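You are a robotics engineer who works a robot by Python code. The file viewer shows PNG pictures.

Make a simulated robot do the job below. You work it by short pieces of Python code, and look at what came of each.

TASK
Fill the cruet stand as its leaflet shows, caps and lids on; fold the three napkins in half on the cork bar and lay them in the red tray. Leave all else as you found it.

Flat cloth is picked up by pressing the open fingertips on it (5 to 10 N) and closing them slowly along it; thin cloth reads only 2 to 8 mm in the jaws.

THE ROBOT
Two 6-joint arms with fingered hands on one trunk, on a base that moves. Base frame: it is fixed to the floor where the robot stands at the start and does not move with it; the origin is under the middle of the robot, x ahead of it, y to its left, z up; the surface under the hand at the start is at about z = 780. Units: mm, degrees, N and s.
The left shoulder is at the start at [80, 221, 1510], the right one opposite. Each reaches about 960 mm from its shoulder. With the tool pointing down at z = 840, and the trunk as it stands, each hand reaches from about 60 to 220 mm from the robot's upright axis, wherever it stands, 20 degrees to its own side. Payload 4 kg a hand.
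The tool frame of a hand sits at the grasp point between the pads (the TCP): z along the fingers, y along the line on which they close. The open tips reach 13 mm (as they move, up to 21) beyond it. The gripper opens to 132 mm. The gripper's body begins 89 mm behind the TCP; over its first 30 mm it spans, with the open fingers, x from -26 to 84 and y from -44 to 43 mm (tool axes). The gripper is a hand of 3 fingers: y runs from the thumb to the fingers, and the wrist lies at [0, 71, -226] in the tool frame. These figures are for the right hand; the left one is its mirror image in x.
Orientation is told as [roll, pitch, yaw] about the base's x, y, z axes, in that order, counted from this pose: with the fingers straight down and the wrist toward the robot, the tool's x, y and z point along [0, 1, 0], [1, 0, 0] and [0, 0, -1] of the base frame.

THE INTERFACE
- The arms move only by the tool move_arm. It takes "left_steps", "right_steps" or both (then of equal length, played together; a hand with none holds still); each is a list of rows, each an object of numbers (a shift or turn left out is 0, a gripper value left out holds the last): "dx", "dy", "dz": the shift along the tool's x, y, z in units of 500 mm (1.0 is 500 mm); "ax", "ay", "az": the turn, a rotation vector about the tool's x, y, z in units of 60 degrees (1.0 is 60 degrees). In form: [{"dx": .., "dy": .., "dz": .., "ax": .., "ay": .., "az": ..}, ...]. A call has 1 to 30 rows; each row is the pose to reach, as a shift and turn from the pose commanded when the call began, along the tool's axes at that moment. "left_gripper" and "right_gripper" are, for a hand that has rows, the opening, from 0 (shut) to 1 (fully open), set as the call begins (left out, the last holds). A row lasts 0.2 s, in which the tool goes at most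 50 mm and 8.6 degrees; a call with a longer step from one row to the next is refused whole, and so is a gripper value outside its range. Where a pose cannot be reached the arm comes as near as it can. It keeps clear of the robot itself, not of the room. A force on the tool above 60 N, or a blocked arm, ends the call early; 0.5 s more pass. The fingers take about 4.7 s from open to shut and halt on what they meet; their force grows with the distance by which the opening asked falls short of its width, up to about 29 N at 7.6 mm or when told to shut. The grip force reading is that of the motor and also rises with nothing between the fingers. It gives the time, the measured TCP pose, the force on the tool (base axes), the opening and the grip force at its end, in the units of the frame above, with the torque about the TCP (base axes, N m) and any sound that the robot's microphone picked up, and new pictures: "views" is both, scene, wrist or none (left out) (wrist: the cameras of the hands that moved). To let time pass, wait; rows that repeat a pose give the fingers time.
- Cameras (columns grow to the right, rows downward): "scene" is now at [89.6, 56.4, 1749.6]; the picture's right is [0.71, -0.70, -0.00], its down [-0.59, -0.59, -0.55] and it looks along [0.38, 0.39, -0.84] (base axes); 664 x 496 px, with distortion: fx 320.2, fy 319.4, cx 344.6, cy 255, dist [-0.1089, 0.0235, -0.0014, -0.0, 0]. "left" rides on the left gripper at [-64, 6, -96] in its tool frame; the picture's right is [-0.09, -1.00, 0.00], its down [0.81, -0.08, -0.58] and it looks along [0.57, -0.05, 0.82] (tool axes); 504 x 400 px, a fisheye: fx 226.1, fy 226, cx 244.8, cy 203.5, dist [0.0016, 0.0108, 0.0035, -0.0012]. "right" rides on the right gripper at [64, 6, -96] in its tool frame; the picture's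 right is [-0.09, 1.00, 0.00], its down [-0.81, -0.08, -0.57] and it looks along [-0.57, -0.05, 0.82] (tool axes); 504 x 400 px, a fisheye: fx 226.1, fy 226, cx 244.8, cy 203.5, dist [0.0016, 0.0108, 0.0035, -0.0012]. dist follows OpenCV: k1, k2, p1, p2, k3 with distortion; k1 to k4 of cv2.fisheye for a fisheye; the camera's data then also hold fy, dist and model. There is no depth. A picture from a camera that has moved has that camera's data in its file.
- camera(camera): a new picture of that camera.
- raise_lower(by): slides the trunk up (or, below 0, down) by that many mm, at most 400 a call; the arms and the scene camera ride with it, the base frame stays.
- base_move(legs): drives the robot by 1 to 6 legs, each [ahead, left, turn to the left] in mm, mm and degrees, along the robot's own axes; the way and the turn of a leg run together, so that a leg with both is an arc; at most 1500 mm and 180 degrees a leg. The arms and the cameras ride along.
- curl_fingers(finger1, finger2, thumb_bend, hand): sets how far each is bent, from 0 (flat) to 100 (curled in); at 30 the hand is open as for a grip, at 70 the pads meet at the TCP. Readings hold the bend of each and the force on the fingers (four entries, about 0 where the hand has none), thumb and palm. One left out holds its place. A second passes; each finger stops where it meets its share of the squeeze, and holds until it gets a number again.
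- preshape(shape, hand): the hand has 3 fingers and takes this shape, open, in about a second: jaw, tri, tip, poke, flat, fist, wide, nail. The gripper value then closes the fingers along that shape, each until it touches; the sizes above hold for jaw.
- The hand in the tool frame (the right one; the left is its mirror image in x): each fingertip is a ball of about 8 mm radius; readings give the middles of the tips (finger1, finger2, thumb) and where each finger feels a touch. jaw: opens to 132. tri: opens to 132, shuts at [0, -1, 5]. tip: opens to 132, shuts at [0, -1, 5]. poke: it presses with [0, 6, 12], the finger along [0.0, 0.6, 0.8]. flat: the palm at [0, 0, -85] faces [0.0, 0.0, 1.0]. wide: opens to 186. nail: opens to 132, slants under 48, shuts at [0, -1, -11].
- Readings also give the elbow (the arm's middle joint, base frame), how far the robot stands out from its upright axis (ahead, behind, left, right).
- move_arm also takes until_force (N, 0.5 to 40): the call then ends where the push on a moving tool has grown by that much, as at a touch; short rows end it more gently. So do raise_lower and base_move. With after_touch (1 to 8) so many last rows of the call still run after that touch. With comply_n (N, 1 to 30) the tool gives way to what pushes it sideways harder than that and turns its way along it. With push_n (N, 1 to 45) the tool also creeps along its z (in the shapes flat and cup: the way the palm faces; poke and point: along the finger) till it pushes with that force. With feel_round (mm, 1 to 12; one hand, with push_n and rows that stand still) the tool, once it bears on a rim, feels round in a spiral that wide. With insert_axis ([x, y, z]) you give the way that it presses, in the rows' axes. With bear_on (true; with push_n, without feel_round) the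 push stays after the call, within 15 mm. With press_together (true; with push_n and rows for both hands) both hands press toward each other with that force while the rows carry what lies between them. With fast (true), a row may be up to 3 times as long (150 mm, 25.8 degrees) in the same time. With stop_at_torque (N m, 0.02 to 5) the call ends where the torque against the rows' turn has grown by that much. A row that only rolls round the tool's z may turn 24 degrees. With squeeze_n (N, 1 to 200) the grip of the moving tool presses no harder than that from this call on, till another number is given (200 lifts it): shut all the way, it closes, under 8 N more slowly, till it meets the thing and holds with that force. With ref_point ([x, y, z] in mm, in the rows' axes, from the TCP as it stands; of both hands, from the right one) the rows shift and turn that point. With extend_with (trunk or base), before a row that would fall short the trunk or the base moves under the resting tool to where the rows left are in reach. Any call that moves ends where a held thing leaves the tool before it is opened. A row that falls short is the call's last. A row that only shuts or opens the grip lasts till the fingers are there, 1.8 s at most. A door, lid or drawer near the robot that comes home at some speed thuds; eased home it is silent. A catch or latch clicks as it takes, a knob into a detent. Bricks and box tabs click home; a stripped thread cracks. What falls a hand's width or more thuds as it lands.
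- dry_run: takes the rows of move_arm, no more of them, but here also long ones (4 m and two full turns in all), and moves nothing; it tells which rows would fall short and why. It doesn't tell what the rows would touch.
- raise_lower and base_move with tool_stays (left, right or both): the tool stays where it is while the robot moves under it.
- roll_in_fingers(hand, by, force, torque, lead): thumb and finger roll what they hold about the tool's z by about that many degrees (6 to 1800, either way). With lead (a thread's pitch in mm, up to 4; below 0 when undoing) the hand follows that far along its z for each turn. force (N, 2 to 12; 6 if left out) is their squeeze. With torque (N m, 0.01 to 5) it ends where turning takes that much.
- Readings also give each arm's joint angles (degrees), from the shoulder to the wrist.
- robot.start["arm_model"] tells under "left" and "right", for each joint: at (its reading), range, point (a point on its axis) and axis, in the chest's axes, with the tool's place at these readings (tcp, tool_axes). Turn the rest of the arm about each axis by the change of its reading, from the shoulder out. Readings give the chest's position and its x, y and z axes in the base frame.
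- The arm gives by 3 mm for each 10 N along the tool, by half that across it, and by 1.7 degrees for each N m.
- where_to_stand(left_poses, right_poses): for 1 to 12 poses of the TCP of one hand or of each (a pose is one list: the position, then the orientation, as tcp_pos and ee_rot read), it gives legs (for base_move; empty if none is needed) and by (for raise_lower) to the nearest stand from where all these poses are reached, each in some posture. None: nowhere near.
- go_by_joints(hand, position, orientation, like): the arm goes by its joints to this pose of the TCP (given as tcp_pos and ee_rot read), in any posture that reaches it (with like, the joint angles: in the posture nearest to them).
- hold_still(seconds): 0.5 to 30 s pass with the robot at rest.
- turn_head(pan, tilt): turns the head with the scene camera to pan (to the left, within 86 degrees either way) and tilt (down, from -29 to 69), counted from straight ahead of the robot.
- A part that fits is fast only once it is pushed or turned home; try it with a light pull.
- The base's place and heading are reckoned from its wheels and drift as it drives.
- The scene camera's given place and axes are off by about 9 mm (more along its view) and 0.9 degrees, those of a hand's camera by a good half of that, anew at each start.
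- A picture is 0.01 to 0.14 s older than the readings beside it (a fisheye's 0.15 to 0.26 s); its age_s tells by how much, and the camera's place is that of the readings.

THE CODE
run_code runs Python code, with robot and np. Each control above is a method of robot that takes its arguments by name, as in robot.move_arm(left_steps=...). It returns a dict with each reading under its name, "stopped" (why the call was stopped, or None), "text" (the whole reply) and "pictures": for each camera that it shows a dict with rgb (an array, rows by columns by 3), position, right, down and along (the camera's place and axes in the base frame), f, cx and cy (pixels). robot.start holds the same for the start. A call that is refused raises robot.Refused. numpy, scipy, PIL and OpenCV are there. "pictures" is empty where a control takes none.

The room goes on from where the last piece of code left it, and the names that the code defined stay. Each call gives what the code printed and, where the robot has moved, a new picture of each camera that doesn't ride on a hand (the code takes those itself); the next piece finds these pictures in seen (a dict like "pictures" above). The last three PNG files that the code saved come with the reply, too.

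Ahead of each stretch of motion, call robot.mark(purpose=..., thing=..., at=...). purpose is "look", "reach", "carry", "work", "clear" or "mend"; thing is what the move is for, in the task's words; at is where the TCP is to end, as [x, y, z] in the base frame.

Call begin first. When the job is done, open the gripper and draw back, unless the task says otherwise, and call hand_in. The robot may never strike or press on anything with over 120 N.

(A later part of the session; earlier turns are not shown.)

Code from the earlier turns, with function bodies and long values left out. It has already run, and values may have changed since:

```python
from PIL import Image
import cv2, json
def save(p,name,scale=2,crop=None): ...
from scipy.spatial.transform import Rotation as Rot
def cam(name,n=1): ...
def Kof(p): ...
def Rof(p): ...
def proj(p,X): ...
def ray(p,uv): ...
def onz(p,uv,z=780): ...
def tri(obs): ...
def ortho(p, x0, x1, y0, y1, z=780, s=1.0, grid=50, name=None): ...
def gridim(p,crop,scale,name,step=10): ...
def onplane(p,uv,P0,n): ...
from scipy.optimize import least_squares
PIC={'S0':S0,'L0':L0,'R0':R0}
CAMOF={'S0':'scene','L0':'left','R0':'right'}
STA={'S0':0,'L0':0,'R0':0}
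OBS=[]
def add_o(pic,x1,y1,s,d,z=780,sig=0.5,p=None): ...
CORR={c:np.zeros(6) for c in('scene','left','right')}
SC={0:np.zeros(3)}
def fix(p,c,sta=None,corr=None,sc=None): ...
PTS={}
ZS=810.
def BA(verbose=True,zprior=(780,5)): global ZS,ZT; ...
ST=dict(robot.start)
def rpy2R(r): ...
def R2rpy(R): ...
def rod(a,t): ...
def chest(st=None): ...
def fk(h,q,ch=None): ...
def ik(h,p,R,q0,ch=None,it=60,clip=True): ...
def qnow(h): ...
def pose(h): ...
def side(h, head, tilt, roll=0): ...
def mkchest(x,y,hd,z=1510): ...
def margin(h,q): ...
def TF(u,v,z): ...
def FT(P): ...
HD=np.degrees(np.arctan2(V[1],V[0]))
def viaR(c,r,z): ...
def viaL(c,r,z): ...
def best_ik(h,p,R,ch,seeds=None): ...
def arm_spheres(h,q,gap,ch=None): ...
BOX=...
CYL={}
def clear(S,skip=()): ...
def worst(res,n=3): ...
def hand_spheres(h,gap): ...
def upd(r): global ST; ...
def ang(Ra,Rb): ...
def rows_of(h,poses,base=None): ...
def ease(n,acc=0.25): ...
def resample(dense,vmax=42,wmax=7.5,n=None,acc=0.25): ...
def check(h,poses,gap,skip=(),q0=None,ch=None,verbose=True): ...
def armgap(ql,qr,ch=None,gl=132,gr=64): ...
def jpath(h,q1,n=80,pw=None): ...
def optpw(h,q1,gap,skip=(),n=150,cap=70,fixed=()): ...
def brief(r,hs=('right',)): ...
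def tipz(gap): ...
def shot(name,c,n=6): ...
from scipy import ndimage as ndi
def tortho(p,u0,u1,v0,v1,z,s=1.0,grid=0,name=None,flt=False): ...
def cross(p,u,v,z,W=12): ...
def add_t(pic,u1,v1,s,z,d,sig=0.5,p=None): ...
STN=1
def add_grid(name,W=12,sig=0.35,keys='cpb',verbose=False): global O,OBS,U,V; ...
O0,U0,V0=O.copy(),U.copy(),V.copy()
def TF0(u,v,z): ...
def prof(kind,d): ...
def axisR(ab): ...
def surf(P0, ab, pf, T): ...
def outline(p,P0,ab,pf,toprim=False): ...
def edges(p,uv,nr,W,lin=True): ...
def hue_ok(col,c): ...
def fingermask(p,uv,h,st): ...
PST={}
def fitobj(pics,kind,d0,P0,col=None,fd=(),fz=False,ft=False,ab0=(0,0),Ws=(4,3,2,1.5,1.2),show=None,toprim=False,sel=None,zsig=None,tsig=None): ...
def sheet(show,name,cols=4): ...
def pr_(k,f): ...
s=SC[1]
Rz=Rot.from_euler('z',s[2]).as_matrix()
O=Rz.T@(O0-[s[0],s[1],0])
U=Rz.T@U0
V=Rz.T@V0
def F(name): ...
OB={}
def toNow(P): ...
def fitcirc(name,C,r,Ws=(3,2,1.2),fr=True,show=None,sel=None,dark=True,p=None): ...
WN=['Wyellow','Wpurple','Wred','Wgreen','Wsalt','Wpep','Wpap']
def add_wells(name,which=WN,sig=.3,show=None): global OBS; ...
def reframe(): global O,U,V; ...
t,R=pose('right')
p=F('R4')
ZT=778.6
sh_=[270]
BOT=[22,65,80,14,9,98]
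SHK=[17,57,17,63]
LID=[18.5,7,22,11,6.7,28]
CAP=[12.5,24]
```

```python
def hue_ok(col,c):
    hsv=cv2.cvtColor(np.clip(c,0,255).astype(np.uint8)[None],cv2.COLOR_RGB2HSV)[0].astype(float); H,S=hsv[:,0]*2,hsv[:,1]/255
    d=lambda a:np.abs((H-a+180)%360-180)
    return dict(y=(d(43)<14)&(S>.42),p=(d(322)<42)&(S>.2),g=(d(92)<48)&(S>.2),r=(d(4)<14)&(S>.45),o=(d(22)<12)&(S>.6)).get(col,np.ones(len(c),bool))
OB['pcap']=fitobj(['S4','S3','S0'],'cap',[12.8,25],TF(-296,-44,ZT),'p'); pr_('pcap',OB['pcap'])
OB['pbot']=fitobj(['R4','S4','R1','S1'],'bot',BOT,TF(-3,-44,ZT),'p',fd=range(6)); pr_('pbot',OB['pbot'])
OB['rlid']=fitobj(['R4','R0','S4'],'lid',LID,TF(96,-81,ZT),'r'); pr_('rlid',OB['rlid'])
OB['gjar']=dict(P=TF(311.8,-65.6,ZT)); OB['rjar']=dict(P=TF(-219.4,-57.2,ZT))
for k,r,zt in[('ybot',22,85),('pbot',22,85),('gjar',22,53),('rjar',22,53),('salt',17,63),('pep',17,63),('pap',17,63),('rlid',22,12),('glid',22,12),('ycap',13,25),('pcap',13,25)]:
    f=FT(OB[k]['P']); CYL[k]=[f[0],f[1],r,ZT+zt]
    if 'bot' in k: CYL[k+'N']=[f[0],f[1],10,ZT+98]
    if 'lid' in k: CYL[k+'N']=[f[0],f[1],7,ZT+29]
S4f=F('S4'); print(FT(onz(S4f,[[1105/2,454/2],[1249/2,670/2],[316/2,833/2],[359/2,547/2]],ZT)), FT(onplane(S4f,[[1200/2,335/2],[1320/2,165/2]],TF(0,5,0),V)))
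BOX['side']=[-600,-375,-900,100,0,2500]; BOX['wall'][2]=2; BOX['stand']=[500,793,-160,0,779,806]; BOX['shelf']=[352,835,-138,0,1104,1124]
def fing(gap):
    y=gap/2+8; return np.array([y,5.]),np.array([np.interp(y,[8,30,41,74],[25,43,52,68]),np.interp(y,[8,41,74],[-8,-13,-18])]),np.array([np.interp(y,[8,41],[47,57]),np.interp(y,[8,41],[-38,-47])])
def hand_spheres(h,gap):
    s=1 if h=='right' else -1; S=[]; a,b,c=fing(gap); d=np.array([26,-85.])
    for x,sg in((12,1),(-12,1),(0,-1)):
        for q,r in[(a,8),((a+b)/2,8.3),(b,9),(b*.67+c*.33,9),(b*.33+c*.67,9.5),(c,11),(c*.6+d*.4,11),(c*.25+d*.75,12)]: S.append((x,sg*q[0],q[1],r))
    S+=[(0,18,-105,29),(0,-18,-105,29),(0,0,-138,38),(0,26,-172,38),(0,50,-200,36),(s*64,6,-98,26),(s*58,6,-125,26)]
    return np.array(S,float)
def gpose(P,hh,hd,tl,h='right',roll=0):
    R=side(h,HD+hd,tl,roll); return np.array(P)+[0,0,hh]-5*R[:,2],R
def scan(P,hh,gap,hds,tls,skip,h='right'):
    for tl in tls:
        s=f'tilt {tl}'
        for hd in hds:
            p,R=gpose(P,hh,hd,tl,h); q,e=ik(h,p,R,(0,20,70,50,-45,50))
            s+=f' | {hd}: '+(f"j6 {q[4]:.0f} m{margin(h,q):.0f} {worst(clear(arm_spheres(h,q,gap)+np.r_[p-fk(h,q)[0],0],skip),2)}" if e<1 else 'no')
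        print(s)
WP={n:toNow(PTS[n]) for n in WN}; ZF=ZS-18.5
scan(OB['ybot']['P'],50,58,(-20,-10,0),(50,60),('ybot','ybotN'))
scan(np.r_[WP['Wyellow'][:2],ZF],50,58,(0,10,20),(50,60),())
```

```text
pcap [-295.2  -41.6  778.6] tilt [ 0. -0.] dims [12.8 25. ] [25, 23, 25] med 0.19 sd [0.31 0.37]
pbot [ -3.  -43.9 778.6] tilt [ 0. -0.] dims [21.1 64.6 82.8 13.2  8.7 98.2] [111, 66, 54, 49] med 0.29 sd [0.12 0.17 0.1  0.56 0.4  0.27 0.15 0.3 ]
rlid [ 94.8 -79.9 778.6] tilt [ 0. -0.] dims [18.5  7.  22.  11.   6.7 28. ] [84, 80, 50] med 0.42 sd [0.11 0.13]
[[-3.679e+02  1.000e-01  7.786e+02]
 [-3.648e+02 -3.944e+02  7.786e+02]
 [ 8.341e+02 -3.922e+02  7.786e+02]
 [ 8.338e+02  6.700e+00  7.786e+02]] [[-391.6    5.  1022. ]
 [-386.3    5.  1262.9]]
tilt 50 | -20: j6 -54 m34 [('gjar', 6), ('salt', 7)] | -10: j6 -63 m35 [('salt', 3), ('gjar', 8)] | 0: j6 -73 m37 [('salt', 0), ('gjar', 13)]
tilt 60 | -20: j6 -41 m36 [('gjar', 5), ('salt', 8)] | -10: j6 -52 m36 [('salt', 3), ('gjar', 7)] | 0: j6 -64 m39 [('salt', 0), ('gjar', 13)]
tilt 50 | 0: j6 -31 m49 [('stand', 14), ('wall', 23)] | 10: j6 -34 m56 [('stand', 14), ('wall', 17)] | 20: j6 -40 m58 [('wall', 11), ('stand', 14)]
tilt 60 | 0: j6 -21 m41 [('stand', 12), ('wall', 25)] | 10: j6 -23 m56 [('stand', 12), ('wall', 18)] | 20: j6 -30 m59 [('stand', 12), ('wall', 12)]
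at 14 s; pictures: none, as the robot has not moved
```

```python
def slerp(Ra,Rb,f): return Ra@Rot.from_rotvec(Rot.from_matrix(Ra.T@Rb).as_rotvec()*f).as_matrix()
def mix(a,b,f): return (a[0]*(1-f)+b[0]*f,slerp(a[1],b[1],f))
def path(wps,blend=40):
    # straight legs with rounded corners
    out=[wps[0]]; n=len(wps); bl=blend if np.ndim(blend) else [blend]*(n-2); start=wps[0]
    for i in range(1,n):
        if i<n-1:
            la=np.linalg.norm(wps[i][0]-wps[i-1][0])+1e-6; lb=np.linalg.norm(wps[i+1][0]-wps[i][0])+1e-6
            a=mix(wps[i],wps[i-1],min(bl[i-1]/la,.5 if i>1 else .8)); b=mix(wps[i],wps[i+1],min(bl[i-1]/lb,.5 if i<n-2 else .8))
            out+=[mix(start,a,f) for f in np.linspace(0,1,10)[1:]]
            out+=[mix(mix(a,wps[i],f),mix(wps[i],b,f),f) for f in np.linspace(0,1,12)[1:]]; start=b
        else: out+=[mix(start,wps[i],f) for f in np.linspace(0,1,10)[1:]]
    return out
def plan(h,wps,gap,skip=(),blend=40,vmax=42,wmax=7.5,held=None,acc=.25):
    d=path([pose(h)]+list(wps),blend); ps=resample(d,vmax,wmax,acc=acc); check(h,d[::2]+d[-1:],gap,skip)
    if held is not None:
        W={}
        for p,R in d:
            for k,v in clear(np.c_[held[:,:3]@R.T+p,held[:,3]],skip).items(): W[k]=min(W.get(k,1e9),v)
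        print(' held clear',worst(W,4))
    print(' rows',len(ps)); return ps
def run(h,ps,show=True,**kw):
    if 'grip' in kw: kw[h+'_gripper']=float(np.clip(kw.pop('grip')/132,0,1))
    assert len(ps)<=30
    r=upd(robot.move_arm(**{h+'_steps':rows_of(h,ps)},**kw))
    if show: brief(r,(h,))
    return r
def mark(pu,th,at): robot.mark(purpose=pu,thing=th,at=[round(float(x),1) for x in at])
def hshot(name,h='right',n=6):
    p=shot(name,h,n); PST[name]=dict(ST); return p
G=gpose(OB['ybot']['P'],50,-18,60)
ps=plan('right',[(G[0]-G[1][:,2]*55,G[1]),G],60,skip=('ybot','ybotN'),vmax=25)
mark('reach','yellow oil bottle',G[0]); run('right',ps,grip=58)
hshot('R5'); sh_=[600]
f=fitobj(['R5'],'bot',OB['ybot']['d'],OB['ybot']['P'],'y',show=sh_); pr_('ybot',f)
f=fitobj(['R5','R4','S4'],'bot',OB['ybot']['d'],OB['ybot']['P'],'y',fd=range(6)); pr_('ybot',f); print(FT(pose('right')[0]),FT(G[0]))
sheet(sh_,'a.png',1); save(PIC['R5'],'b.png',2)
```

```text
right 16 rows; ik err 0.0 clear [('gjar', 4), ('salt', 7), ('table', 31), ('wall', 56)] q end [1.0, -11.0, 112.0, 38.0, -43.0, 70.0] min|j6| 43.0 margin 15 max dq 3.7
 rows 6
t=15.2 stopped=None
 right: uvz [228.2 -77.5 830.5] rot [59.9, 0.1, -117.8] F [-0.4, -1.8, -1.2] M [0.04, -0.22, 0.21] gap 57.3 grip 0.0 tips [[12.3, 36.8, 4.5], [-12.4, 36.9, 5.3], [-0.1, -37.3, 4.2]] ff [0.0, 0.1, 0.0, 0.0, 0.0, 0.0] q [0.5, -10.6, 0.0, 111.7, 37.9, -42.6, 69.8] 
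 ["right joints allow a turn about the tool's z of: [220.0, -360.0]"]
ybot [225.  -72.6 778.6] tilt [ 0. -0.] dims [22.5 64.8 80.2 14.3  9.1 97.7] [211] med 0.27 sd [0.05 0.03]
ybot [226.6 -74.6 778.6] tilt [ 0. -0.] dims [22.5 64.5 81.9 13.1  7.7 99.5] [140, 159, 74] med 0.22 sd [0.16 0.06 0.07 0.37 0.9  0.47 0.06 0.2 ]
[228.2 -77.5 830.5] [228.2 -78.1 831.1]
at 15 s; pictures: scene, a.png, b.png
```

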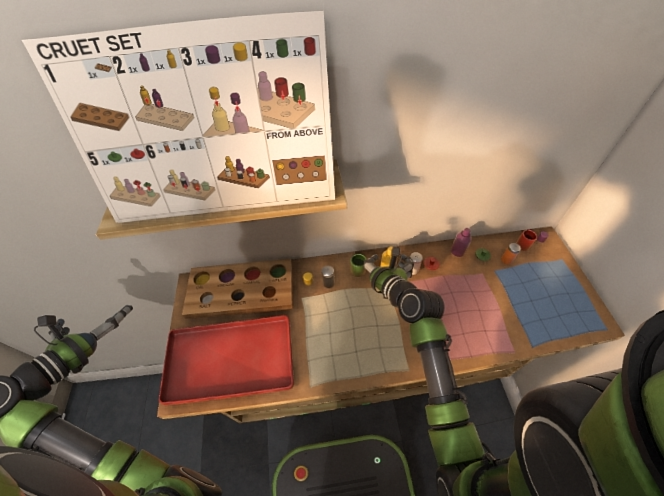

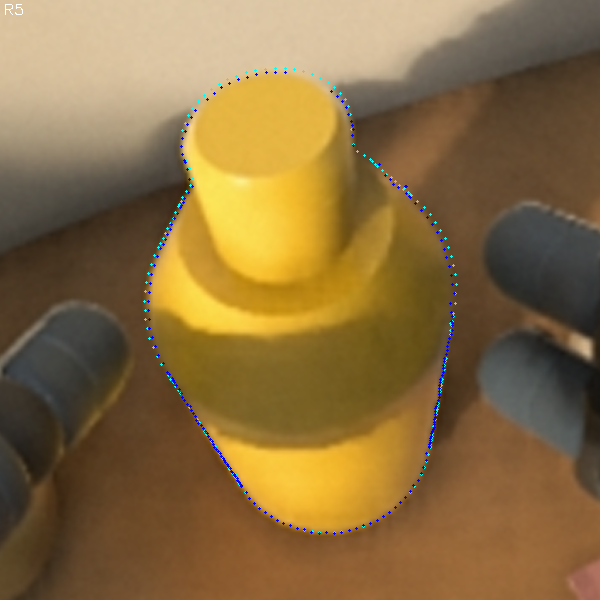

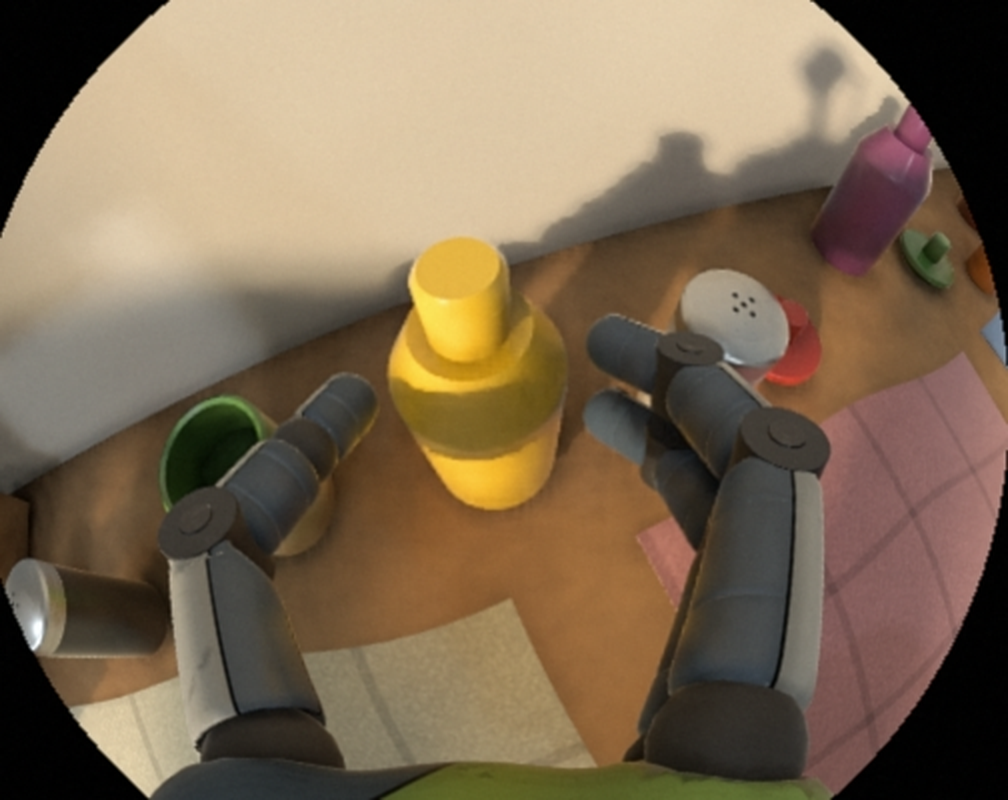

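```python
def fittip(name,h,i,show=None):
    p=F(name) if STA[name]==STN else fix(PIC[name],CAMOF[name]); st=PST[name]; t,R=np.array(st[h+'_tcp_pos']),rpy2R(st[h+'_ee_rot']); p=fix(PIC[name],CAMOF[name])
    tip=np.array(st[h+'_fingertips'][i]); a,b,c=fing(st[h+'_finger_gap']); ax=R@np.r_[0,(a-b)*[np.sign(tip[1]),1]]; ax/=np.linalg.norm(ax)
    C=t+R@tip; d=C-p['position']; D=np.linalg.norm(d); d/=D; e1=ax-d*(ax@d); e1/=np.linalg.norm(e1); e2=np.cross(d,e1); A=np.radians(np.linspace(-100,100,50)); cs=np.outer(np.cos(A),e1)+np.outer(np.sin(A),e2)
    f=lambda x,k=0:proj(p,C+x[0]*e1+x[1]*e2+(x[2]+k)*cs); x=np.array([0,0,8.])
    for W in(5,3,2,1.5):
        uv=f(x); nr=f(x,.1)-uv; nr/=np.linalg.norm(nr,axis=1)[:,None]; o,g,ci,co=edges(p,uv,nr,W); e=uv+nr*o[:,None]; ok=g>4
        s=least_squares(lambda y:np.r_[((f(y)-e)*nr).sum(1)[ok]/.3,(y[2]-8)/.5],x,loss='cauchy'); x=s.x
    if show is not None:
        uv=f(x); c=(uv.min(0)+uv.max(0))/2; hw=32; K=show[0]/2/hw
        im=cv2.warpAffine(p['rgb'],np.float32([[1/K,0,c[0]-hw],[0,1/K,c[1]-hw]]),(show[0],show[0]),flags=cv2.INTER_CUBIC|cv2.WARP_INVERSE_MAP)
        for q in uv: cv2.circle(im,tuple(int(round(v)) for v in (q-c+hw)*K),1,(0,255,255),-1)
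        show.append(im)
    C2=C+x[0]*e1+x[1]*e2; print(name,i,((C2-C)@R).round(1),'r',x[2].round(2)); return C,proj(p,C2)[0]
sh_=[220]; TIP=[]
for n,h in[('R0','right'),('R4','right'),('R5','right'),('L0','left')]:
    for i in range(3): TIP.append((n,)+fittip(n,h,i,sh_))
sheet(sh_,'a.png',6)
```

```text
R0 0 [1.4 0.5 0.4] r 7.98
R0 1 [ 0.7  0.9 -0. ] r 7.66
R0 2 [0.3 0.8 0.8] r 9.09
R4 0 [0.5 0.2 0.2] r 7.55
R4 1 [0.5 1.1 0. ] r 8.09
R4 2 [0.2 0.2 0.2] r 8.62
R5 0 [-0.1  0.2 -0.1] r 7.33
R5 1 [0.6 0.2 0.4] r 7.67
R5 2 [1.2 0.3 0.9] r 8.64
L0 0 [ 0.3 -0.1 -0.1] r 7.69
L0 1 [-1.1 -1.3  1.6] r 6.01
L0 2 [-0.2  0.2  0.3] r 9.44
at 15 s; pictures: a.png
```

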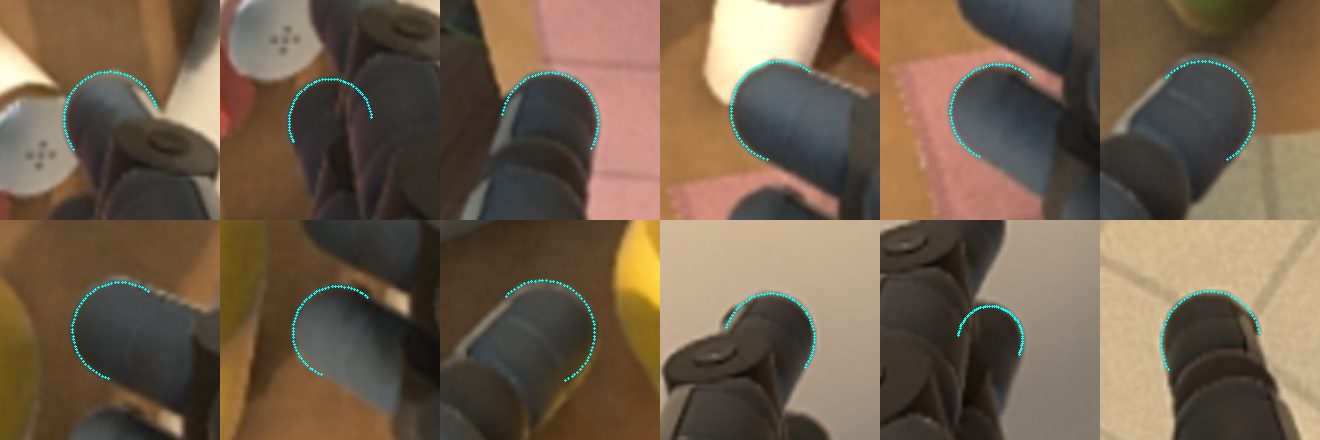

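```python
r=robot.camera(camera='right'); print(r['text'][:1500]); 
hshot('R5b'); print(PIC['R5b']['position'],PIC['R5']['position'],PIC['R5b']['along'],PIC['R5']['along'])
f=fitobj(['R5b'],'bot',OB['ybot']['d'],OB['ybot']['P'],'y'); pr_('ybot',f)
f=fitobj(['R5b'],'bot',OB['ybot']['d'],OB['ybot']['P'],'y',fd=range(6)); pr_('ybot',f)
for n in('R4','R5b'):
    r=fitcirc(n,TF(311,-66,ZT+53),19,dark=False); print(n,FT(r[0]),r[1:])
    r=fitcirc(n,TF(153.3,-86.3,ZT+63),17,dark=False); print(n,FT(r[0]),r[1:])
```

```text
taken
[604.8 137.3 934.2] [604.8 137.3 934.2] [ 0.3971 -0.1468 -0.9059] [ 0.3971 -0.1468 -0.9059]
ybot [225.  -72.6 778.6] tilt [ 0. -0.] dims [22.5 64.8 80.2 14.3  9.1 97.7] [209] med 0.26 sd [0.05 0.03]
ybot [225.1 -72.9 778.6] tilt [ 0. -0.] dims [22.2 64.4 78.3 15.2  9.2 97.1] [219] med 0.14 sd [0.11 0.05 0.06 0.27 1.12 0.6  0.05 0.17]
R4 [311.5 -65.6 831.6] (np.float64(18.89657418388281), 60, 0.1427717272799216)
R4 [153.4 -86.4 841.6] (np.float64(16.773677968053644), 60, 0.10551012533412786)
R5b [309.8 -62.6 831.6] (np.float64(17.12921863915904), 29, 0.2966485103496606)
R5b [152.7 -85.2 841.6] (np.float64(16.73430405084291), 45, 0.15435449938246112)
at 15 s; pictures: none, as the robot has not moved
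```

```python
BOT=[22.1,64.5,79,15,9.1,97.3]
f0=fitobj(['R5b'],'bot',BOT,OB['ybot']['P'],'y'); pr_('before',f0)
r=run('right',[pose('right')],grip=0,squeeze_n=14)
hshot('R6'); sh_=[600]
f=fitobj(['R6'],'bot',BOT,f0['P'],'y',ft=True,show=sh_); pr_('ybot',f)
sheet(sh_,'a.png',1); save(PIC['R6'],'b.png',2)
```

```text
before [225.2 -73.1 778.6] tilt [ 0. -0.] dims [22.1 64.5 79.  15.   9.1 97.3] [219] med 0.16 sd [0.04 0.02]
t=16.6 stopped=None
 right: uvz [228.9 -77.5 830.1] rot [59.9, 0.1, -117.8] F [0.0, -1.9, -0.6] M [0.0, -0.22, 0.19] gap 39.8 grip 14.2 tips [[12.3, 26.5, 5.2], [-12.4, 28.8, 4.6], [-0.4, -26.1, 3.0]] ff [5.7, 6.6, 0.0, 0.0, 12.3, 0.0] q [0.4, -10.5, 0.0, 111.7, 37.8, -42.6, 69.9] 
 ["right joints allow a turn about the tool's z of: [220.0, -360.0]"]
ybot [227.3 -76.7 778.6] tilt [0.2 0.2] dims [22.1 64.5 79.  15.   9.1 97.3] [150] med 0.28 sd [0.08 0.06 0.   0.  ]
at 17 s; pictures: scene, a.png, b.png
```

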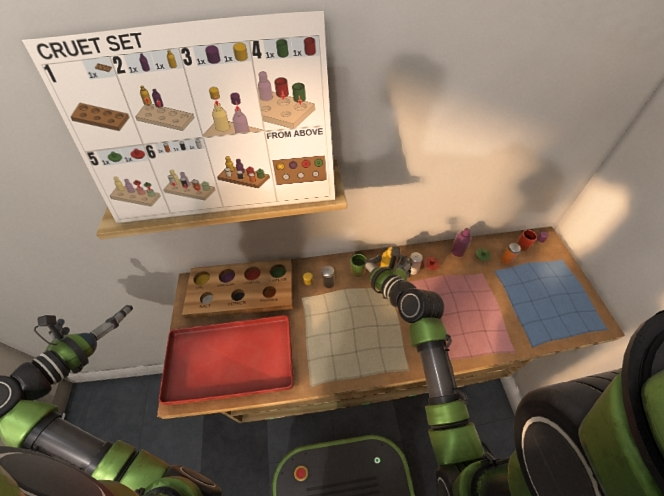

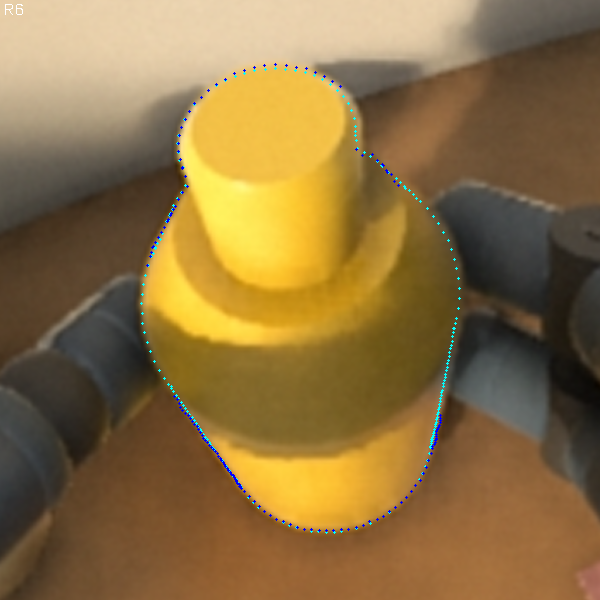

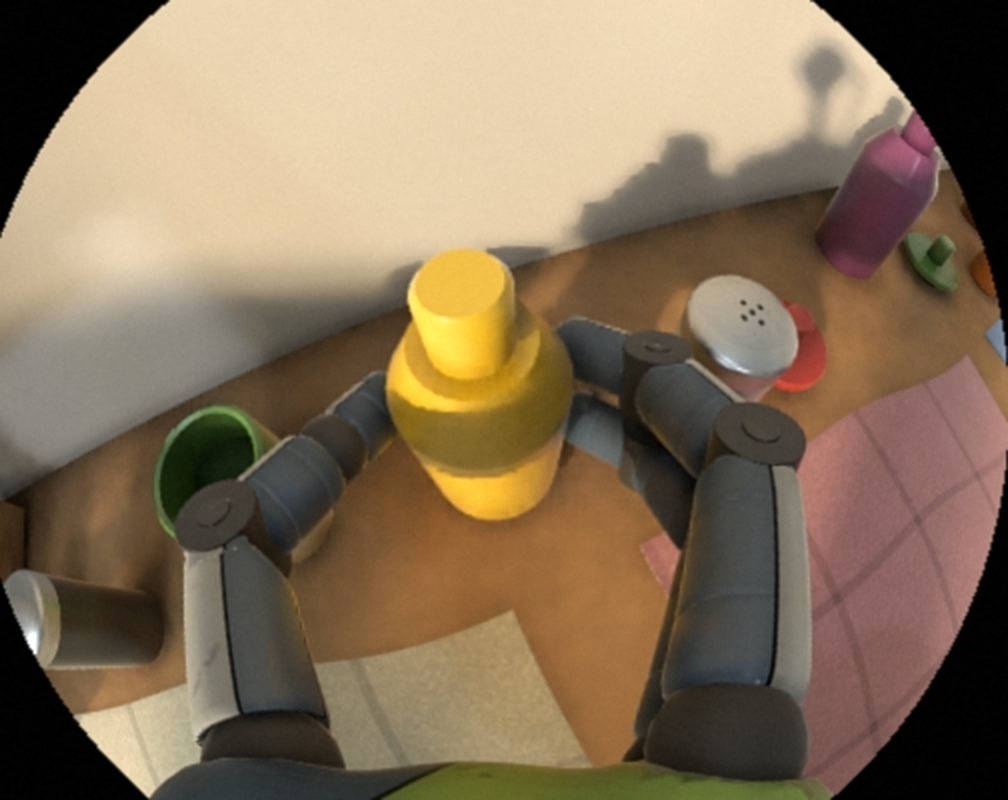

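```python
print(PIC['R6']['position'],PIC['R5']['position'],PIC['R6']['age_s'],PIC['R5']['age_s'])
for n in('R4','R5','R6'):
    r=fitcirc(n,TF(311,-66,ZT+53),19,dark=False,Ws=(5,3,2,1.2)); print(n,FT(r[0]),r[1:])
    r=fitcirc(n,TF(153.3,-86.3,ZT+63),17,dark=False,Ws=(5,3,2,1.2)); print(n,FT(r[0]),r[1:])
r=robot.camera(camera='right'); print({k:v for k,v in r.items() if k!='pictures'})
```

```text
[605.2 137.9 933.9] [604.8 137.3 934.2] 0.2 0.223
R4 [311.5 -65.6 831.6] (np.float64(18.894283601498042), 60, 0.14777084988870912)
R4 [153.4 -86.4 841.6] (np.float64(16.774332056894053), 60, 0.11272794579680556)
R5 [308.3 -63.2 831.6] (np.float64(18.574379005995205), 31, 0.07951111286902166)
R5 [152.8 -85.3 841.6] (np.float64(16.77854689298648), 45, 0.19416864075653867)
R6 [311.2 -66.  831.6] (np.float64(18.837771089359272), 32, 0.05831755924411511)
R6 [153.  -88.2 841.6] (np.float64(17.11393608832125), 48, 0.16504989759118488)
{'stopped': None, 'text': 'taken', 'taken': ''}
at 17 s; pictures: none, as the robot has not moved
```

```python
hshot('L6','left'); shot('S6','scene')
PSIG={'R1':2.5,'R2':2.5,'R4':2.,'L1':2.,'L4':2.,'L2':2.,'S2':1,'S4':1,'S3':1}; POFF={}
TIPO=[t for t in TIP if t[0] in('R0','R4','R5')]+[TIP[9],TIP[11]]
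def BA(verbose=True):
    global ZT,ZS
    names=sorted({o[1] for o in OBS}); stas=[s for s in sorted(SC) if s!=0]; by={}
    for o in OBS: by.setdefault(o[0],[]).append(o)
    pics=list(by); ns=3*len(stas); off=20+ns+3*len(pics)
    for n in names:
        if n not in PTS:
            o=[o for o in OBS if o[1]==n]; PTS[n]=onz(fix(PIC[o[0][0]],CAMOF[o[0][0]],STA[o[0][0]]),o[0][2],ZS if n[0]=='W' else (840 if n[0]=='T' else ZT))[0]
    x0=np.r_[np.concatenate([CORR[c] for c in('scene','left','right')]),ZT,ZS,np.array([SC[s] for s in stas]).ravel(),np.array([POFF.get(p,np.zeros(3)) for p in pics]).ravel(),np.concatenate([PTS[n] for n in names])]
    idx={n:i for i,n in enumerate(names)}; flat=np.array([n[0] in 'cpb' for n in names]); top=np.array([n[0]=='W' for n in names])
    ps=np.array([PSIG.get(p,.3 if p[0]=='S' else .6) for p in pics]); pre={p:([idx[o[1]] for o in os],np.array([o[2] for o in os]),np.array([o[3] for o in os])[:,None]) for p,os in by.items()}
    def un(x): return dict(scene=x[:6],left=x[6:12],right=x[12:18]),{0:np.zeros(3),**{s:x[20+3*i:23+3*i] for i,s in enumerate(stas)}},x[20+ns:off].reshape(-1,3),x[off:].reshape(-1,3)
    def res(x,det=False):
        corr,sc,po,P=un(x); r=[];D={}
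        for i,pic in enumerate(pics):
            ii,uv,sg=pre[pic]; e=proj(fix(PIC[pic],CAMOF[pic],STA[pic],corr,sc),P[ii]-po[i])-uv; D[pic]=e; r.append((e/sg).ravel())
        if det: return D
        for n,C,uv in TIPO: r.append((proj(fix(PIC[n],CAMOF[n],None,corr),C)[0]-uv)/1.3)
        r+=[x[:3]/7,x[3:6]/np.radians(.7),x[6:9]/3,x[9:12]/np.radians(.35),x[12:15]/3,x[15:18]/np.radians(.35),[(x[18]-780)/4],(P[flat,2]-x[18]-1.5)/0.5,(P[top,2]-x[19])/0.1,(P-P0).ravel()/300,(po/ps[:,None]).ravel()]
        for s in stas: r.append(sc[s]/[10,10,0.02])
        return np.concatenate(r)
    P0=x0[off:].reshape(-1,3).copy(); s=least_squares(res,x0,loss='soft_l1',x_scale='jac',max_nfev=25)
    corr,sc,po,P=un(s.x); CORR.update(corr); SC.update(sc); ZT,ZS=s.x[18:20]
    for n in names: PTS[n]=P[idx[n]]
    for p,o in zip(pics,po): POFF[p]=o
    reframe()
    if verbose:
        sd=np.sqrt(np.diag(np.linalg.pinv(s.jac.T@s.jac)))
        for i,c in enumerate(corr): print(c,corr[c][:3].round(1),np.degrees(corr[c][3:]).round(2),'sd',sd[6*i:6*i+3].round(1),np.degrees(sd[6*i+3:6*i+6]).round(2))
        print('ZT',ZT.round(1),sd[18].round(1),'ZS',ZS.round(1),sd[19].round(1),{k:(v[:2].round(1),np.degrees(v[2]).round(2)) for k,v in sc.items()})
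        print([f"{pic} {np.sqrt((e**2).sum(1).mean()):.2f} {POFF[pic].round(1)}" for pic,e in res(s.x,True).items()])
OBS=[o for o in OBS if not(o[0] in('R0','L0','S0') and o[3] in(0.7,0.3) and o[1][0] in 'cpb' and (o[1][1] in '04' or o[1][2] in '04'))]
OBS=[o for o in OBS if o[1] not in('Tgreen','Tyel','Wfr') and not(o[0]=='R0' and o[3]==0.7)]
def add_circ(pic,nm,C,r,sig=.3,**kw):
    global OBS
    f=fitcirc(pic,C,r,dark=False,Ws=(4,3,2,1.2),**kw)
    if f and f[2]>25: OBS=[o for o in OBS if not(o[0]==pic and o[1]==nm)]+[(pic,nm,proj(F(pic),f[0])[0],sig if f[2]>44 else 2*sig)]; print(pic,nm,FT(f[0]),np.round(f[1:],2))
for n in('R0','L0','R4','R6','S4','S1','S3'): add_circ(n,'Tgreen',TF(311.5,-65.6,ZT+53),19)
for n in('R0','R4','R6'): add_circ(n,'Tsalt',TF(153.3,-87,ZT+63),17)
for n in('L0','R4','R6'): add_circ(n,'Tpep',TF(402,-93,ZT+63),17,sig=.5)
PTS.pop('Tgreen'); add_wells('L6'); add_wells('S6'); add_grid('S6',sig=.25); add_grid('R6',sig=.4,verbose=True)
BA()
for n in WN+['Tgreen','Tsalt','Tpep']: print(n,FT(toNow(PTS[n])))
```

```text
R0 Tgreen [311.9 -65.6 831.6] [18.87 60.    0.15]
L0 Tgreen [312.  -65.7 831.6] [18.99 60.    0.13]
R4 Tgreen [311.5 -65.6 831.6] [18.9  60.    0.15]
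R6 Tgreen [311.2 -66.  831.6] [18.83 32.    0.06]
S4 Tgreen [312.3 -65.1 831.6] [18.33 60.    0.09]
S1 Tgreen [312.6 -65.8 831.6] [18.26 60.    0.1 ]
S3 Tgreen [313.1 -64.2 831.6] [18.66 60.    0.09]
R0 Tsalt [155.4 -86.8 841.6] [17.19 32.    0.12]
R4 Tsalt [153.3 -86.4 841.6] [16.77 60.    0.11]
R6 Tsalt [153.  -88.2 841.6] [17.12 48.    0.17]
L0 Tpep [401.7 -93.3 841.6] [16.83 59.    0.22]
R4 Tpep [402.2 -92.8 841.6] [17.23 59.    0.21]
L6 ['yel [-0.4  0.5] r23.2 n52', 'pur [-0.7  0.7] r23.1 n60', 'red [-0.7  0.7] r22.9 n60', 'gre [-1.   0.6] r22.8 n60', 'sal [-0.8  0.8] r18.3 n44', 'pep [-1.   0.7] r18.2 n60', 'pap [-1.4  0.5] r18.2 n60']
S6 ['yel [-0.3 -0.6] r23.1 n58', 'pur [-0.2  0. ] r22.8 n60', 'red [ 0.  -0.1] r22.9 n60', 'gre [ 0.1 -0.2] r22.9 n60', 'sal [-0.6 -0.7] r18.4 n57', 'pep [-0.2 -0.3] r17.8 n60', 'pap [-0.1  0.1] r18.0 n60']
S6 24 [-0.35  1.55]
R6 1 [('p12', -1.5, 0.8)]
scene [  6.2  -1.1 -11.5] [-1.12  0.43  1.  ] sd [1.4 1.3 1.2] [0.07 0.08 0.06]
left [-2.3  1.9 -4.4] [-0.18  0.39  0.02] sd [0.6 0.6 0.7] [0.1  0.08 0.08]
right [ 2.4 -2.4 -1.9] [-0.2   0.55  0.5 ] sd [0.4 0.4 0.6] [0.13 0.07 0.07]
ZT 778.5 0.7 ZS 805.4 0.7 {0: (array([0., 0.]), np.float64(0.0)), 1: (array([ 0.4, -0.2]), np.float64(0.12))}
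['S0 0.20 [-0.  0. -0.]', 'S1 0.08 [ 0.1  0.  -0.1]', 'L0 0.12 [ 0.1 -0.3  0.1]', 'R0 0.24 [-0.1  0.1  0.2]', 'L1 0.08 [-1.2 -0.9 -0.6]', 'R1 0.05 [-0.2 -0.3  0.2]', 'S2 0.05 [ 0.9  0.2 -0.1]', 'R2 0.07 [ 0.3 -1.7 -0.5]', 'S3 0.09 [-0.5 -0.1  0.2]', 'S4 0.07 [-0.1  0.1  0. ]', 'R4 0.07 [ 0.9  0.1 -0.2]', 'L4 0.08 [-0.1 -0.3  0.2]', 'R6 0.09 [ 0.7 -0.2  0.1]', 'L6 0.08 [-0.2  0.  -0.3]', 'S6 0.07 [-0.1  0.   0. ]']
Wyellow [753.2 -36.6 805.4]
Wpurple [681.2 -39.9 805.4]
Wred [609.2 -43.1 805.4]
Wgreen [537.1 -46.4 805.4]
Wsalt [ 733.1 -104.   805.4]
Wpep [ 648.  -107.5  805.4]
Wpap [ 563.1 -111.4  805.4]
Tgreen [311.6 -65.2 831.1]
Tsalt [155.1 -88.8 843.6]
Tpep [400.3 -93.8 842.9]
at 17 s; pictures: none, as the robot has not moved
```

```python
WP={n:toNow(PTS[n]) for n in WN}; ZF=ZS-18.5; Z=np.array([0,0,1.])
def tail(ps,start):
    a=ps[-2] if len(ps)>1 else start; b=ps[-1]; d=max(np.linalg.norm(a[0]-b[0]),ang(a[1],b[1])*3)
    if d<0.6: return ps
    if d<4: return ps[:-1]+[mix(a,b,1-.3/d),b]
    return ps[:-1]+[mix(a,b,1-2.5/d),mix(a,b,1-.3/d),b]
def grab(f,h='right'):
    t,R=pose(h); return dict(P=(f['P']-t)@R,a=axisR(f['ab'])[:,2]@R)
def heldnow(HH,h='right'):
    t,R=pose(h); a=R@HH['a']; rv=np.cross(Z,a); return t+R@HH['P'],rv[:2]/max(np.linalg.norm(rv),1e-9)*np.arccos(np.clip(a[2],-1,1))
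def heldS(HH,r,H): return np.array([np.r_[HH['P']+HH['a']*z,r] for z in np.linspace(r*.6,max(H-r,r*.6),4)])
def place_pose(HH,P,hd,tl,h='right',roll=0,level=1.0):
    R=side(h,HD+hd,tl,roll); a=R@HH['a']; rv=np.cross(a,Z); R=Rot.from_rotvec(rv*level).as_matrix()@R; return np.array(P)-R@HH['P'],R
def up(Pz,dz,dv=0,du=0): return (Pz[0]+Z*dz+V*dv+U*du,Pz[1])
f=fitobj(['R6'],'bot',BOT,np.r_[f['P'][:2],ZT],'y',ft=True); pr_('ybot',f); HH=grab(f); print(HH)
for k in('ybot','ybotN'): CYL.pop(k)
Hv=place_pose(HH,WP['Wyellow']+Z*8,15,60); cur=pose('right')
a=up(cur,85,-10); b=up(Hv,50,-10)
ps=tail(plan('right',[a,b,Hv],40,blend=50,held=heldS(HH,22,97)),cur)
```

```text
ybot [227.5 -77.2 778.5] tilt [0.2 0.1] dims [22.1 64.5 79.  15.   9.1 97.3] [153] med 0.26 sd [0.08 0.05 0.   0.  ]
{'P': array([-44.26037229,   0.79076675,  26.50022234]), 'a': array([ 0.86683147,  0.00144014, -0.49859916])}
right 26 rows; ik err 0.0 clear [('gjar', 10), ('salt', 12), ('wall', 14), ('table', 30)] q end [-47.0, 30.0, 65.0, 24.0, -30.0, 85.0] min|j6| 30.0 margin 23 max dq 12.5
 held clear [('table', -9), ('stand', -1), ('pep', 14), ('wall', 17)]
 rows 19
at 17 s; pictures: none, as the robot has not moved
```

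```python
mark('carry','yellow oil bottle',Hv[0]-Z*26); run('right',ps)
hshot('R7'); hshot('L7','left'); shot('S7','scene')
P,ab=heldnow(HH); print('expected',FT(P),np.degrees(ab).round(1))
sh_=[450]
f=fitobj(['R7'],'bot',BOT,P,'y',ft=True,ab0=ab,show=sh_); pr_('R',f)
f2=fitobj(['L7'],'bot',BOT,P,'y',ft=True,ab0=ab,show=sh_); pr_('L',f2)
for pic in('R7','L7'):
  for n in WN:
    r=fitcirc(pic,WP[n],23 if n in WN[:4] else 18,show=sh_ if n in WN[:2] else None)
    if r: print(pic,n,(FT(r[0])-FT(WP[n])).round(1),np.round(r[1:],2))
sheet(sh_,'a.png',3); save(PIC['R7'],'b.png',2)
```

```text
t=21.0 stopped=None
 right: uvz [753.8 -38.9 864.4] rot [60.2, -0.1, -84.9] F [-0.3, -2.0, -2.6] M [0.14, -0.24, 0.21] gap 39.5 grip 13.8 tips [[12.3, 26.5, 5.2], [-12.4, 28.8, 4.6], [-0.4, -26.1, 3.0]] ff [5.5, 6.5, 0.1, 0.0, 12.6, 0.0] q [-46.8, 29.8, 0.0, 65.5, 23.0, -30.1, 85.2] 
 ["right joints allow a turn about the tool's z of: [30.0, -210.0]"]
expected [753.2 -37.7 812.8] [-0.  -0.1]
R [753.1 -37.1 812.8] tilt [ 0.9 -1.7] dims [22.1 64.5 79.  15.   9.1 97.3] [120] med 0.17 sd [0.07 0.05 0.   0.  ]
L [752.1 -33.3 812.8] tilt [5.2 2.3] dims [22.1 64.5 79.  15.   9.1 97.3] [96] med 0.25 sd [0.35 0.5  0.01 0.01]
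R7 Wyellow [ 1.2 -1.5  0. ] [23.63 23.    0.41]
R7 Wpurple [-0.4 -1.4  0. ] [22.77 14.    0.08]
R7 Wred [ 0.  -1.3  0. ] [23.15 19.    0.07]
R7 Wgreen [ 0.3 -1.1  0. ] [23.01 60.    0.08]
R7 Wsalt [-0.8 -0.7  0. ] [18.13 60.    0.12]
R7 Wpap [ 0.  -0.8  0. ] [18.07 45.    0.08]
L7 Wyellow [-0.2  0.7  0. ] [23.18 35.    0.09]
L7 Wpurple [-0.3  0.2  0. ] [22.73 56.    0.13]
L7 Wred [ 8.6 -3.9  0. ] [25.73 49.    0.29]
L7 Wgreen [-1.4 -5.3  0. ] [20.27 32.    0.71]
L7 Wsalt [-0.3  0.8  0. ] [18.28 45.    0.07]
L7 Wpep [-0.5  0.7  0. ] [18.21 56.    0.06]
L7 Wpap [-1.3  1.   0. ] [18.57 35.    0.09]
at 21 s; pictures: scene, a.png, b.png
```

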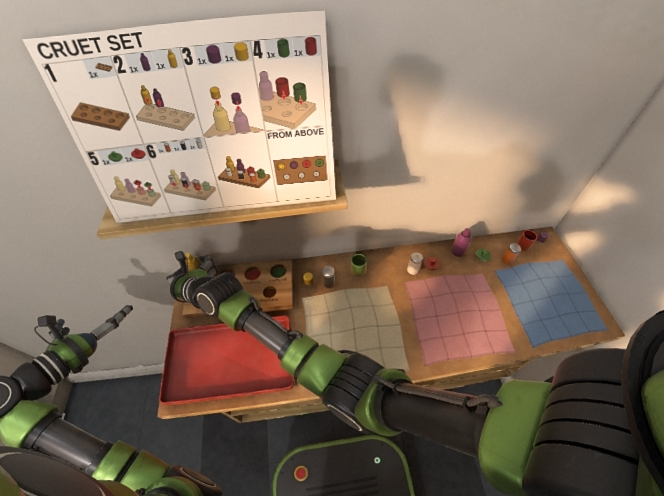

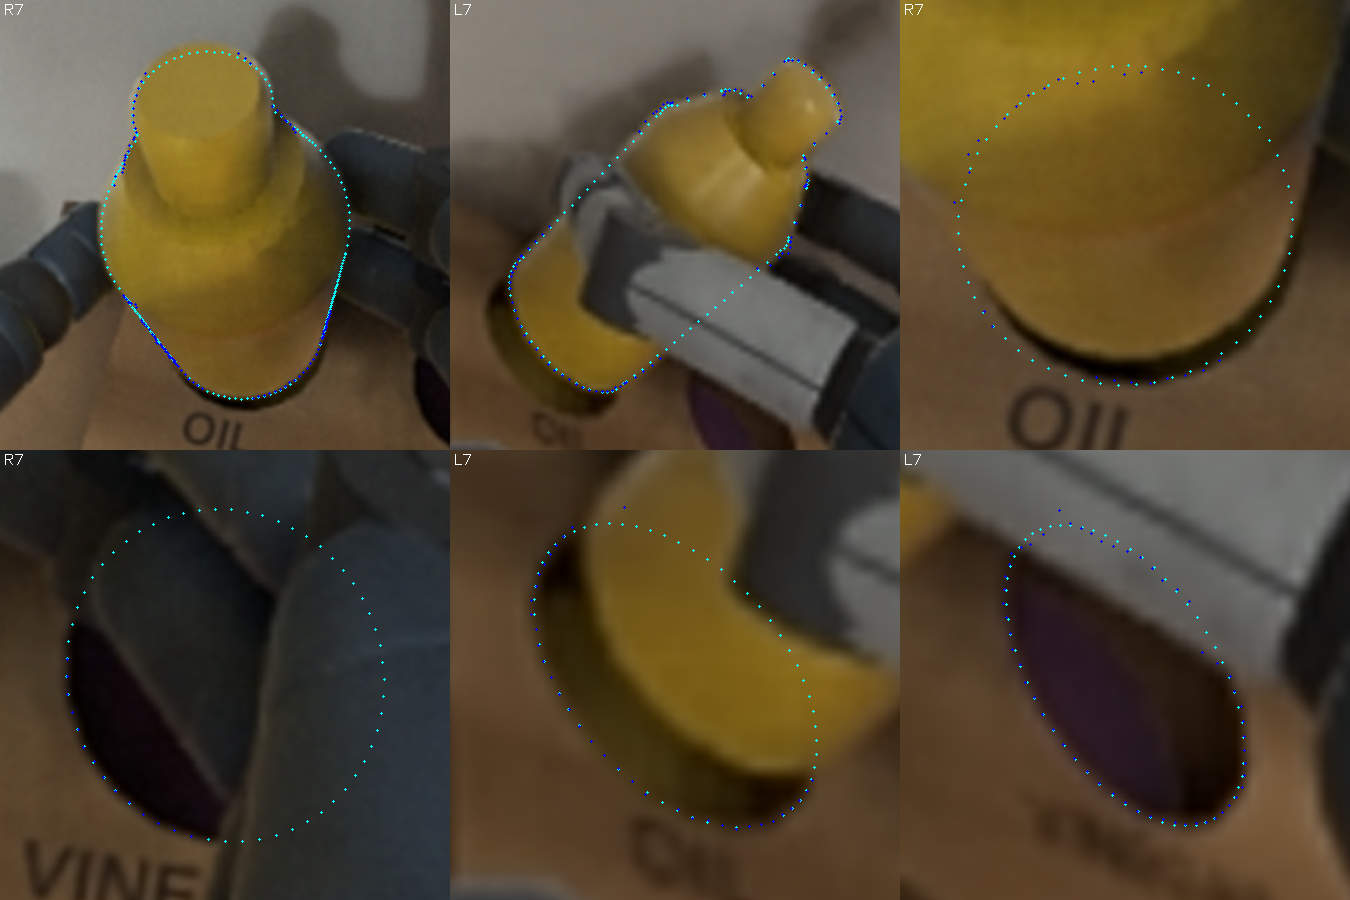

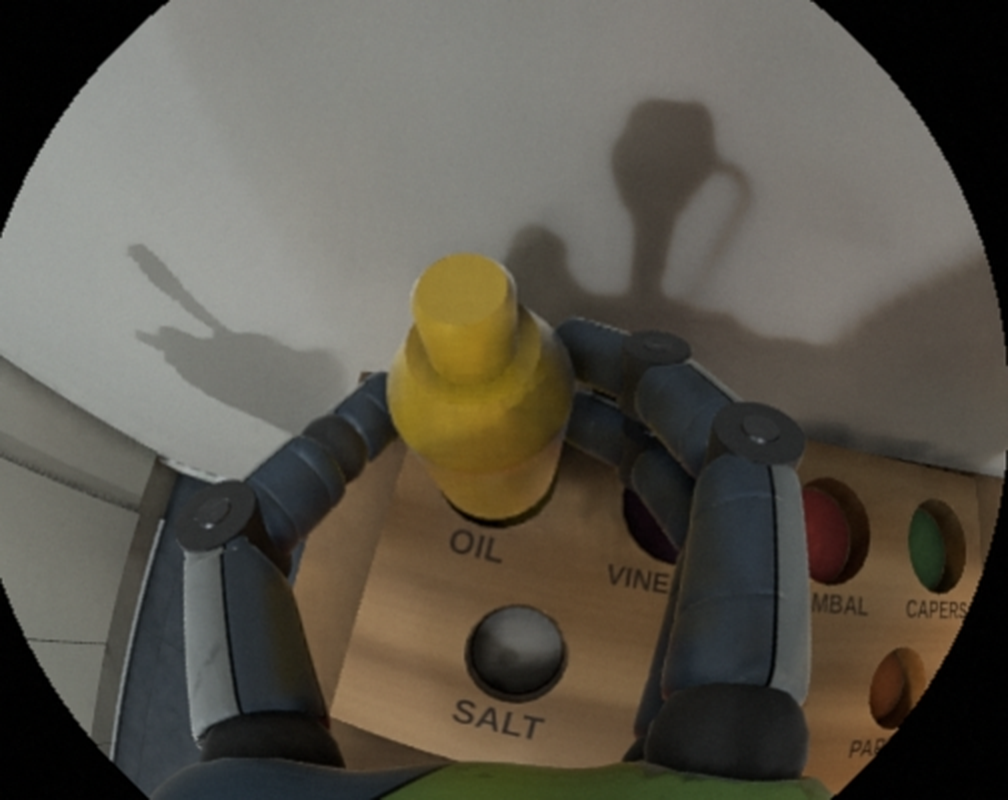

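```python
def line(a,b,n): return [mix(a,b,f) for f in np.linspace(0,1,n+1)[1:]]
cur=pose('right'); a=up(cur,-4,-.5,-.5); b=up(a,-25)
r=run('right',[a]+line(a,b,6),until_force=5); print(FT(heldnow(HH)[0]))
```

```text
t=23.1 stopped=stopped in row 7 (right hand): the force on the tool changed by as much as was asked; the commanded pose now lies on the row's line, as far along as the tool got
 right: uvz [753.8 -38.5 840.7] rot [60.2, -0.2, -84.8] F [-0.8, -1.8, -1.2] M [0.12, -0.41, 0.13] gap 39.6 grip 13.6 tips [[12.3, 26.5, 5.2], [-12.4, 28.8, 4.6], [-0.4, -26.1, 3.0]] ff [6.1, 7.0, 0.1, 0.0, 12.6, 0.0] q [-46.7, 30.2, 0.0, 61.0, 26.3, -26.4, 81.5] 
 ["right joints allow a turn about the tool's z of: [30.0, -140.0]", "stopped in row 7 (right hand): the force on the tool changed by as much as was asked; the commanded pose now lies on the row's line, as far along as the tool got"]
[753.1 -37.3 789.1]
at 23 s; pictures: scene
```

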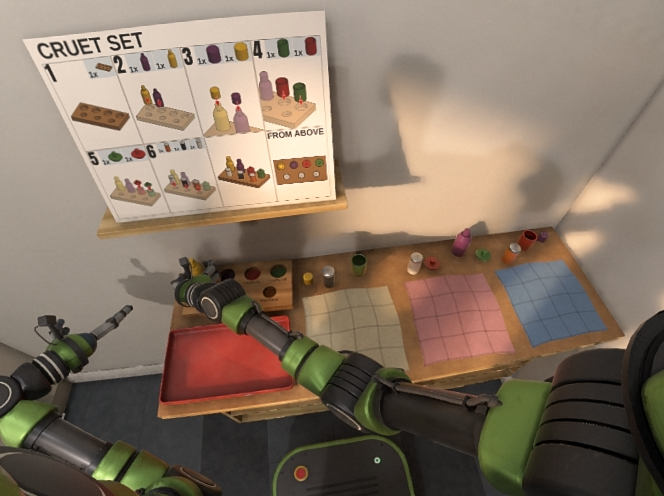

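```python
mark('clear','yellow oil bottle',pose('right')[0]-pose('right')[1][:,2]*70)
run('right',[pose('right')],grip=62)
hshot('R8'); sh_=[450]
f=fitobj(['R8'],'bot',BOT,np.r_[WP['Wyellow'][:2],788],'y',fz=True,show=sh_); pr_('ybot',f)
r=fitcirc('R8',WP['Wsalt'],18); print((FT(r[0])-FT(WP['Wsalt'])).round(1),np.round(r[1:],2))
def setcyl(k,P,r,H,neck=None):
    q=FT(P); CYL[k]=[q[0],q[1],r,q[2]+H]
    if neck: CYL[k+'N']=[q[0],q[1],neck[0],q[2]+neck[1]]
setcyl('ybot',np.r_[WP['Wyellow'][:2],788],22,75,(12,98))
scan(OB['pbot']['P'],50,62,(-25,-15,-5),(60,),('pbot','pbotN'))
scan(np.r_[WP['Wpurple'][:2],788],50,54,(10,15,20,25),(60,),())
cur=pose('right'); G=gpose(OB['pbot']['P'],50,-15,60)
def back(Pz,d,dz=0): return (Pz[0]-Pz[1][:,2]*d+Z*dz,Pz[1])
ps=tail(plan('right',[back(cur,110),back(G,130),back(G,45)],62,blend=70),cur)
save(PIC['R8'],'b.png',2)
```

```text
t=24.7 stopped=None
 right: uvz [754.  -39.7 840.5] rot [60.2, -0.1, -84.8] F [-0.5, -1.2, -1.5] M [0.1, -0.3, 0.11] gap 61.3 grip 0.0 tips [[12.5, 39.4, 4.8], [-12.8, 38.0, 4.9], [0.1, -39.7, 4.5]] ff [0.1, 0.1, 0.1, 0.0, 0.0, 0.0] q [-46.8, 30.0, 0.0, 61.2, 26.1, -26.4, 81.7] 
 ["right joints allow a turn about the tool's z of: [30.0, -140.0]"]
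ybot [752.5 -38.5 791.2] tilt [ 0. -0.] dims [22.1 64.5 79.  15.   9.1 97.3] [168] med 0.17 sd [0.05 0.03 0.09]
[-0.9 -1.9  0. ] [18.31 60.    0.16]
tilt 60 | -25: j6 -59 m50 [('wall', 22), ('glidN', 22)] | -15: j6 -71 m44 [('glidN', 18), ('glid', 22)] | -5: j6 -82 m33 [('glidN', 14), ('glid', 23)]
tilt 60 | 10: j6 -31 m64 [('ybot', 7), ('stand', 14)] | 15: j6 -34 m66 [('ybot', 10), ('stand', 14)] | 20: j6 -38 m68 [('ybot', 12), ('stand', 14)] | 25: j6 -43 m70 [('stand', 14), ('wall', 14)]
right 26 rows; ik err 0.0 clear [('ybot', 7), ('stand', 14), ('wall', 14), ('ybotN', 17)] q end [38.0, 1.0, 104.0, 61.0, -76.0, 44.0] min|j6| 27.0 margin 17 max dq 23.9
 rows 25
at 25 s; pictures: scene, b.png
```

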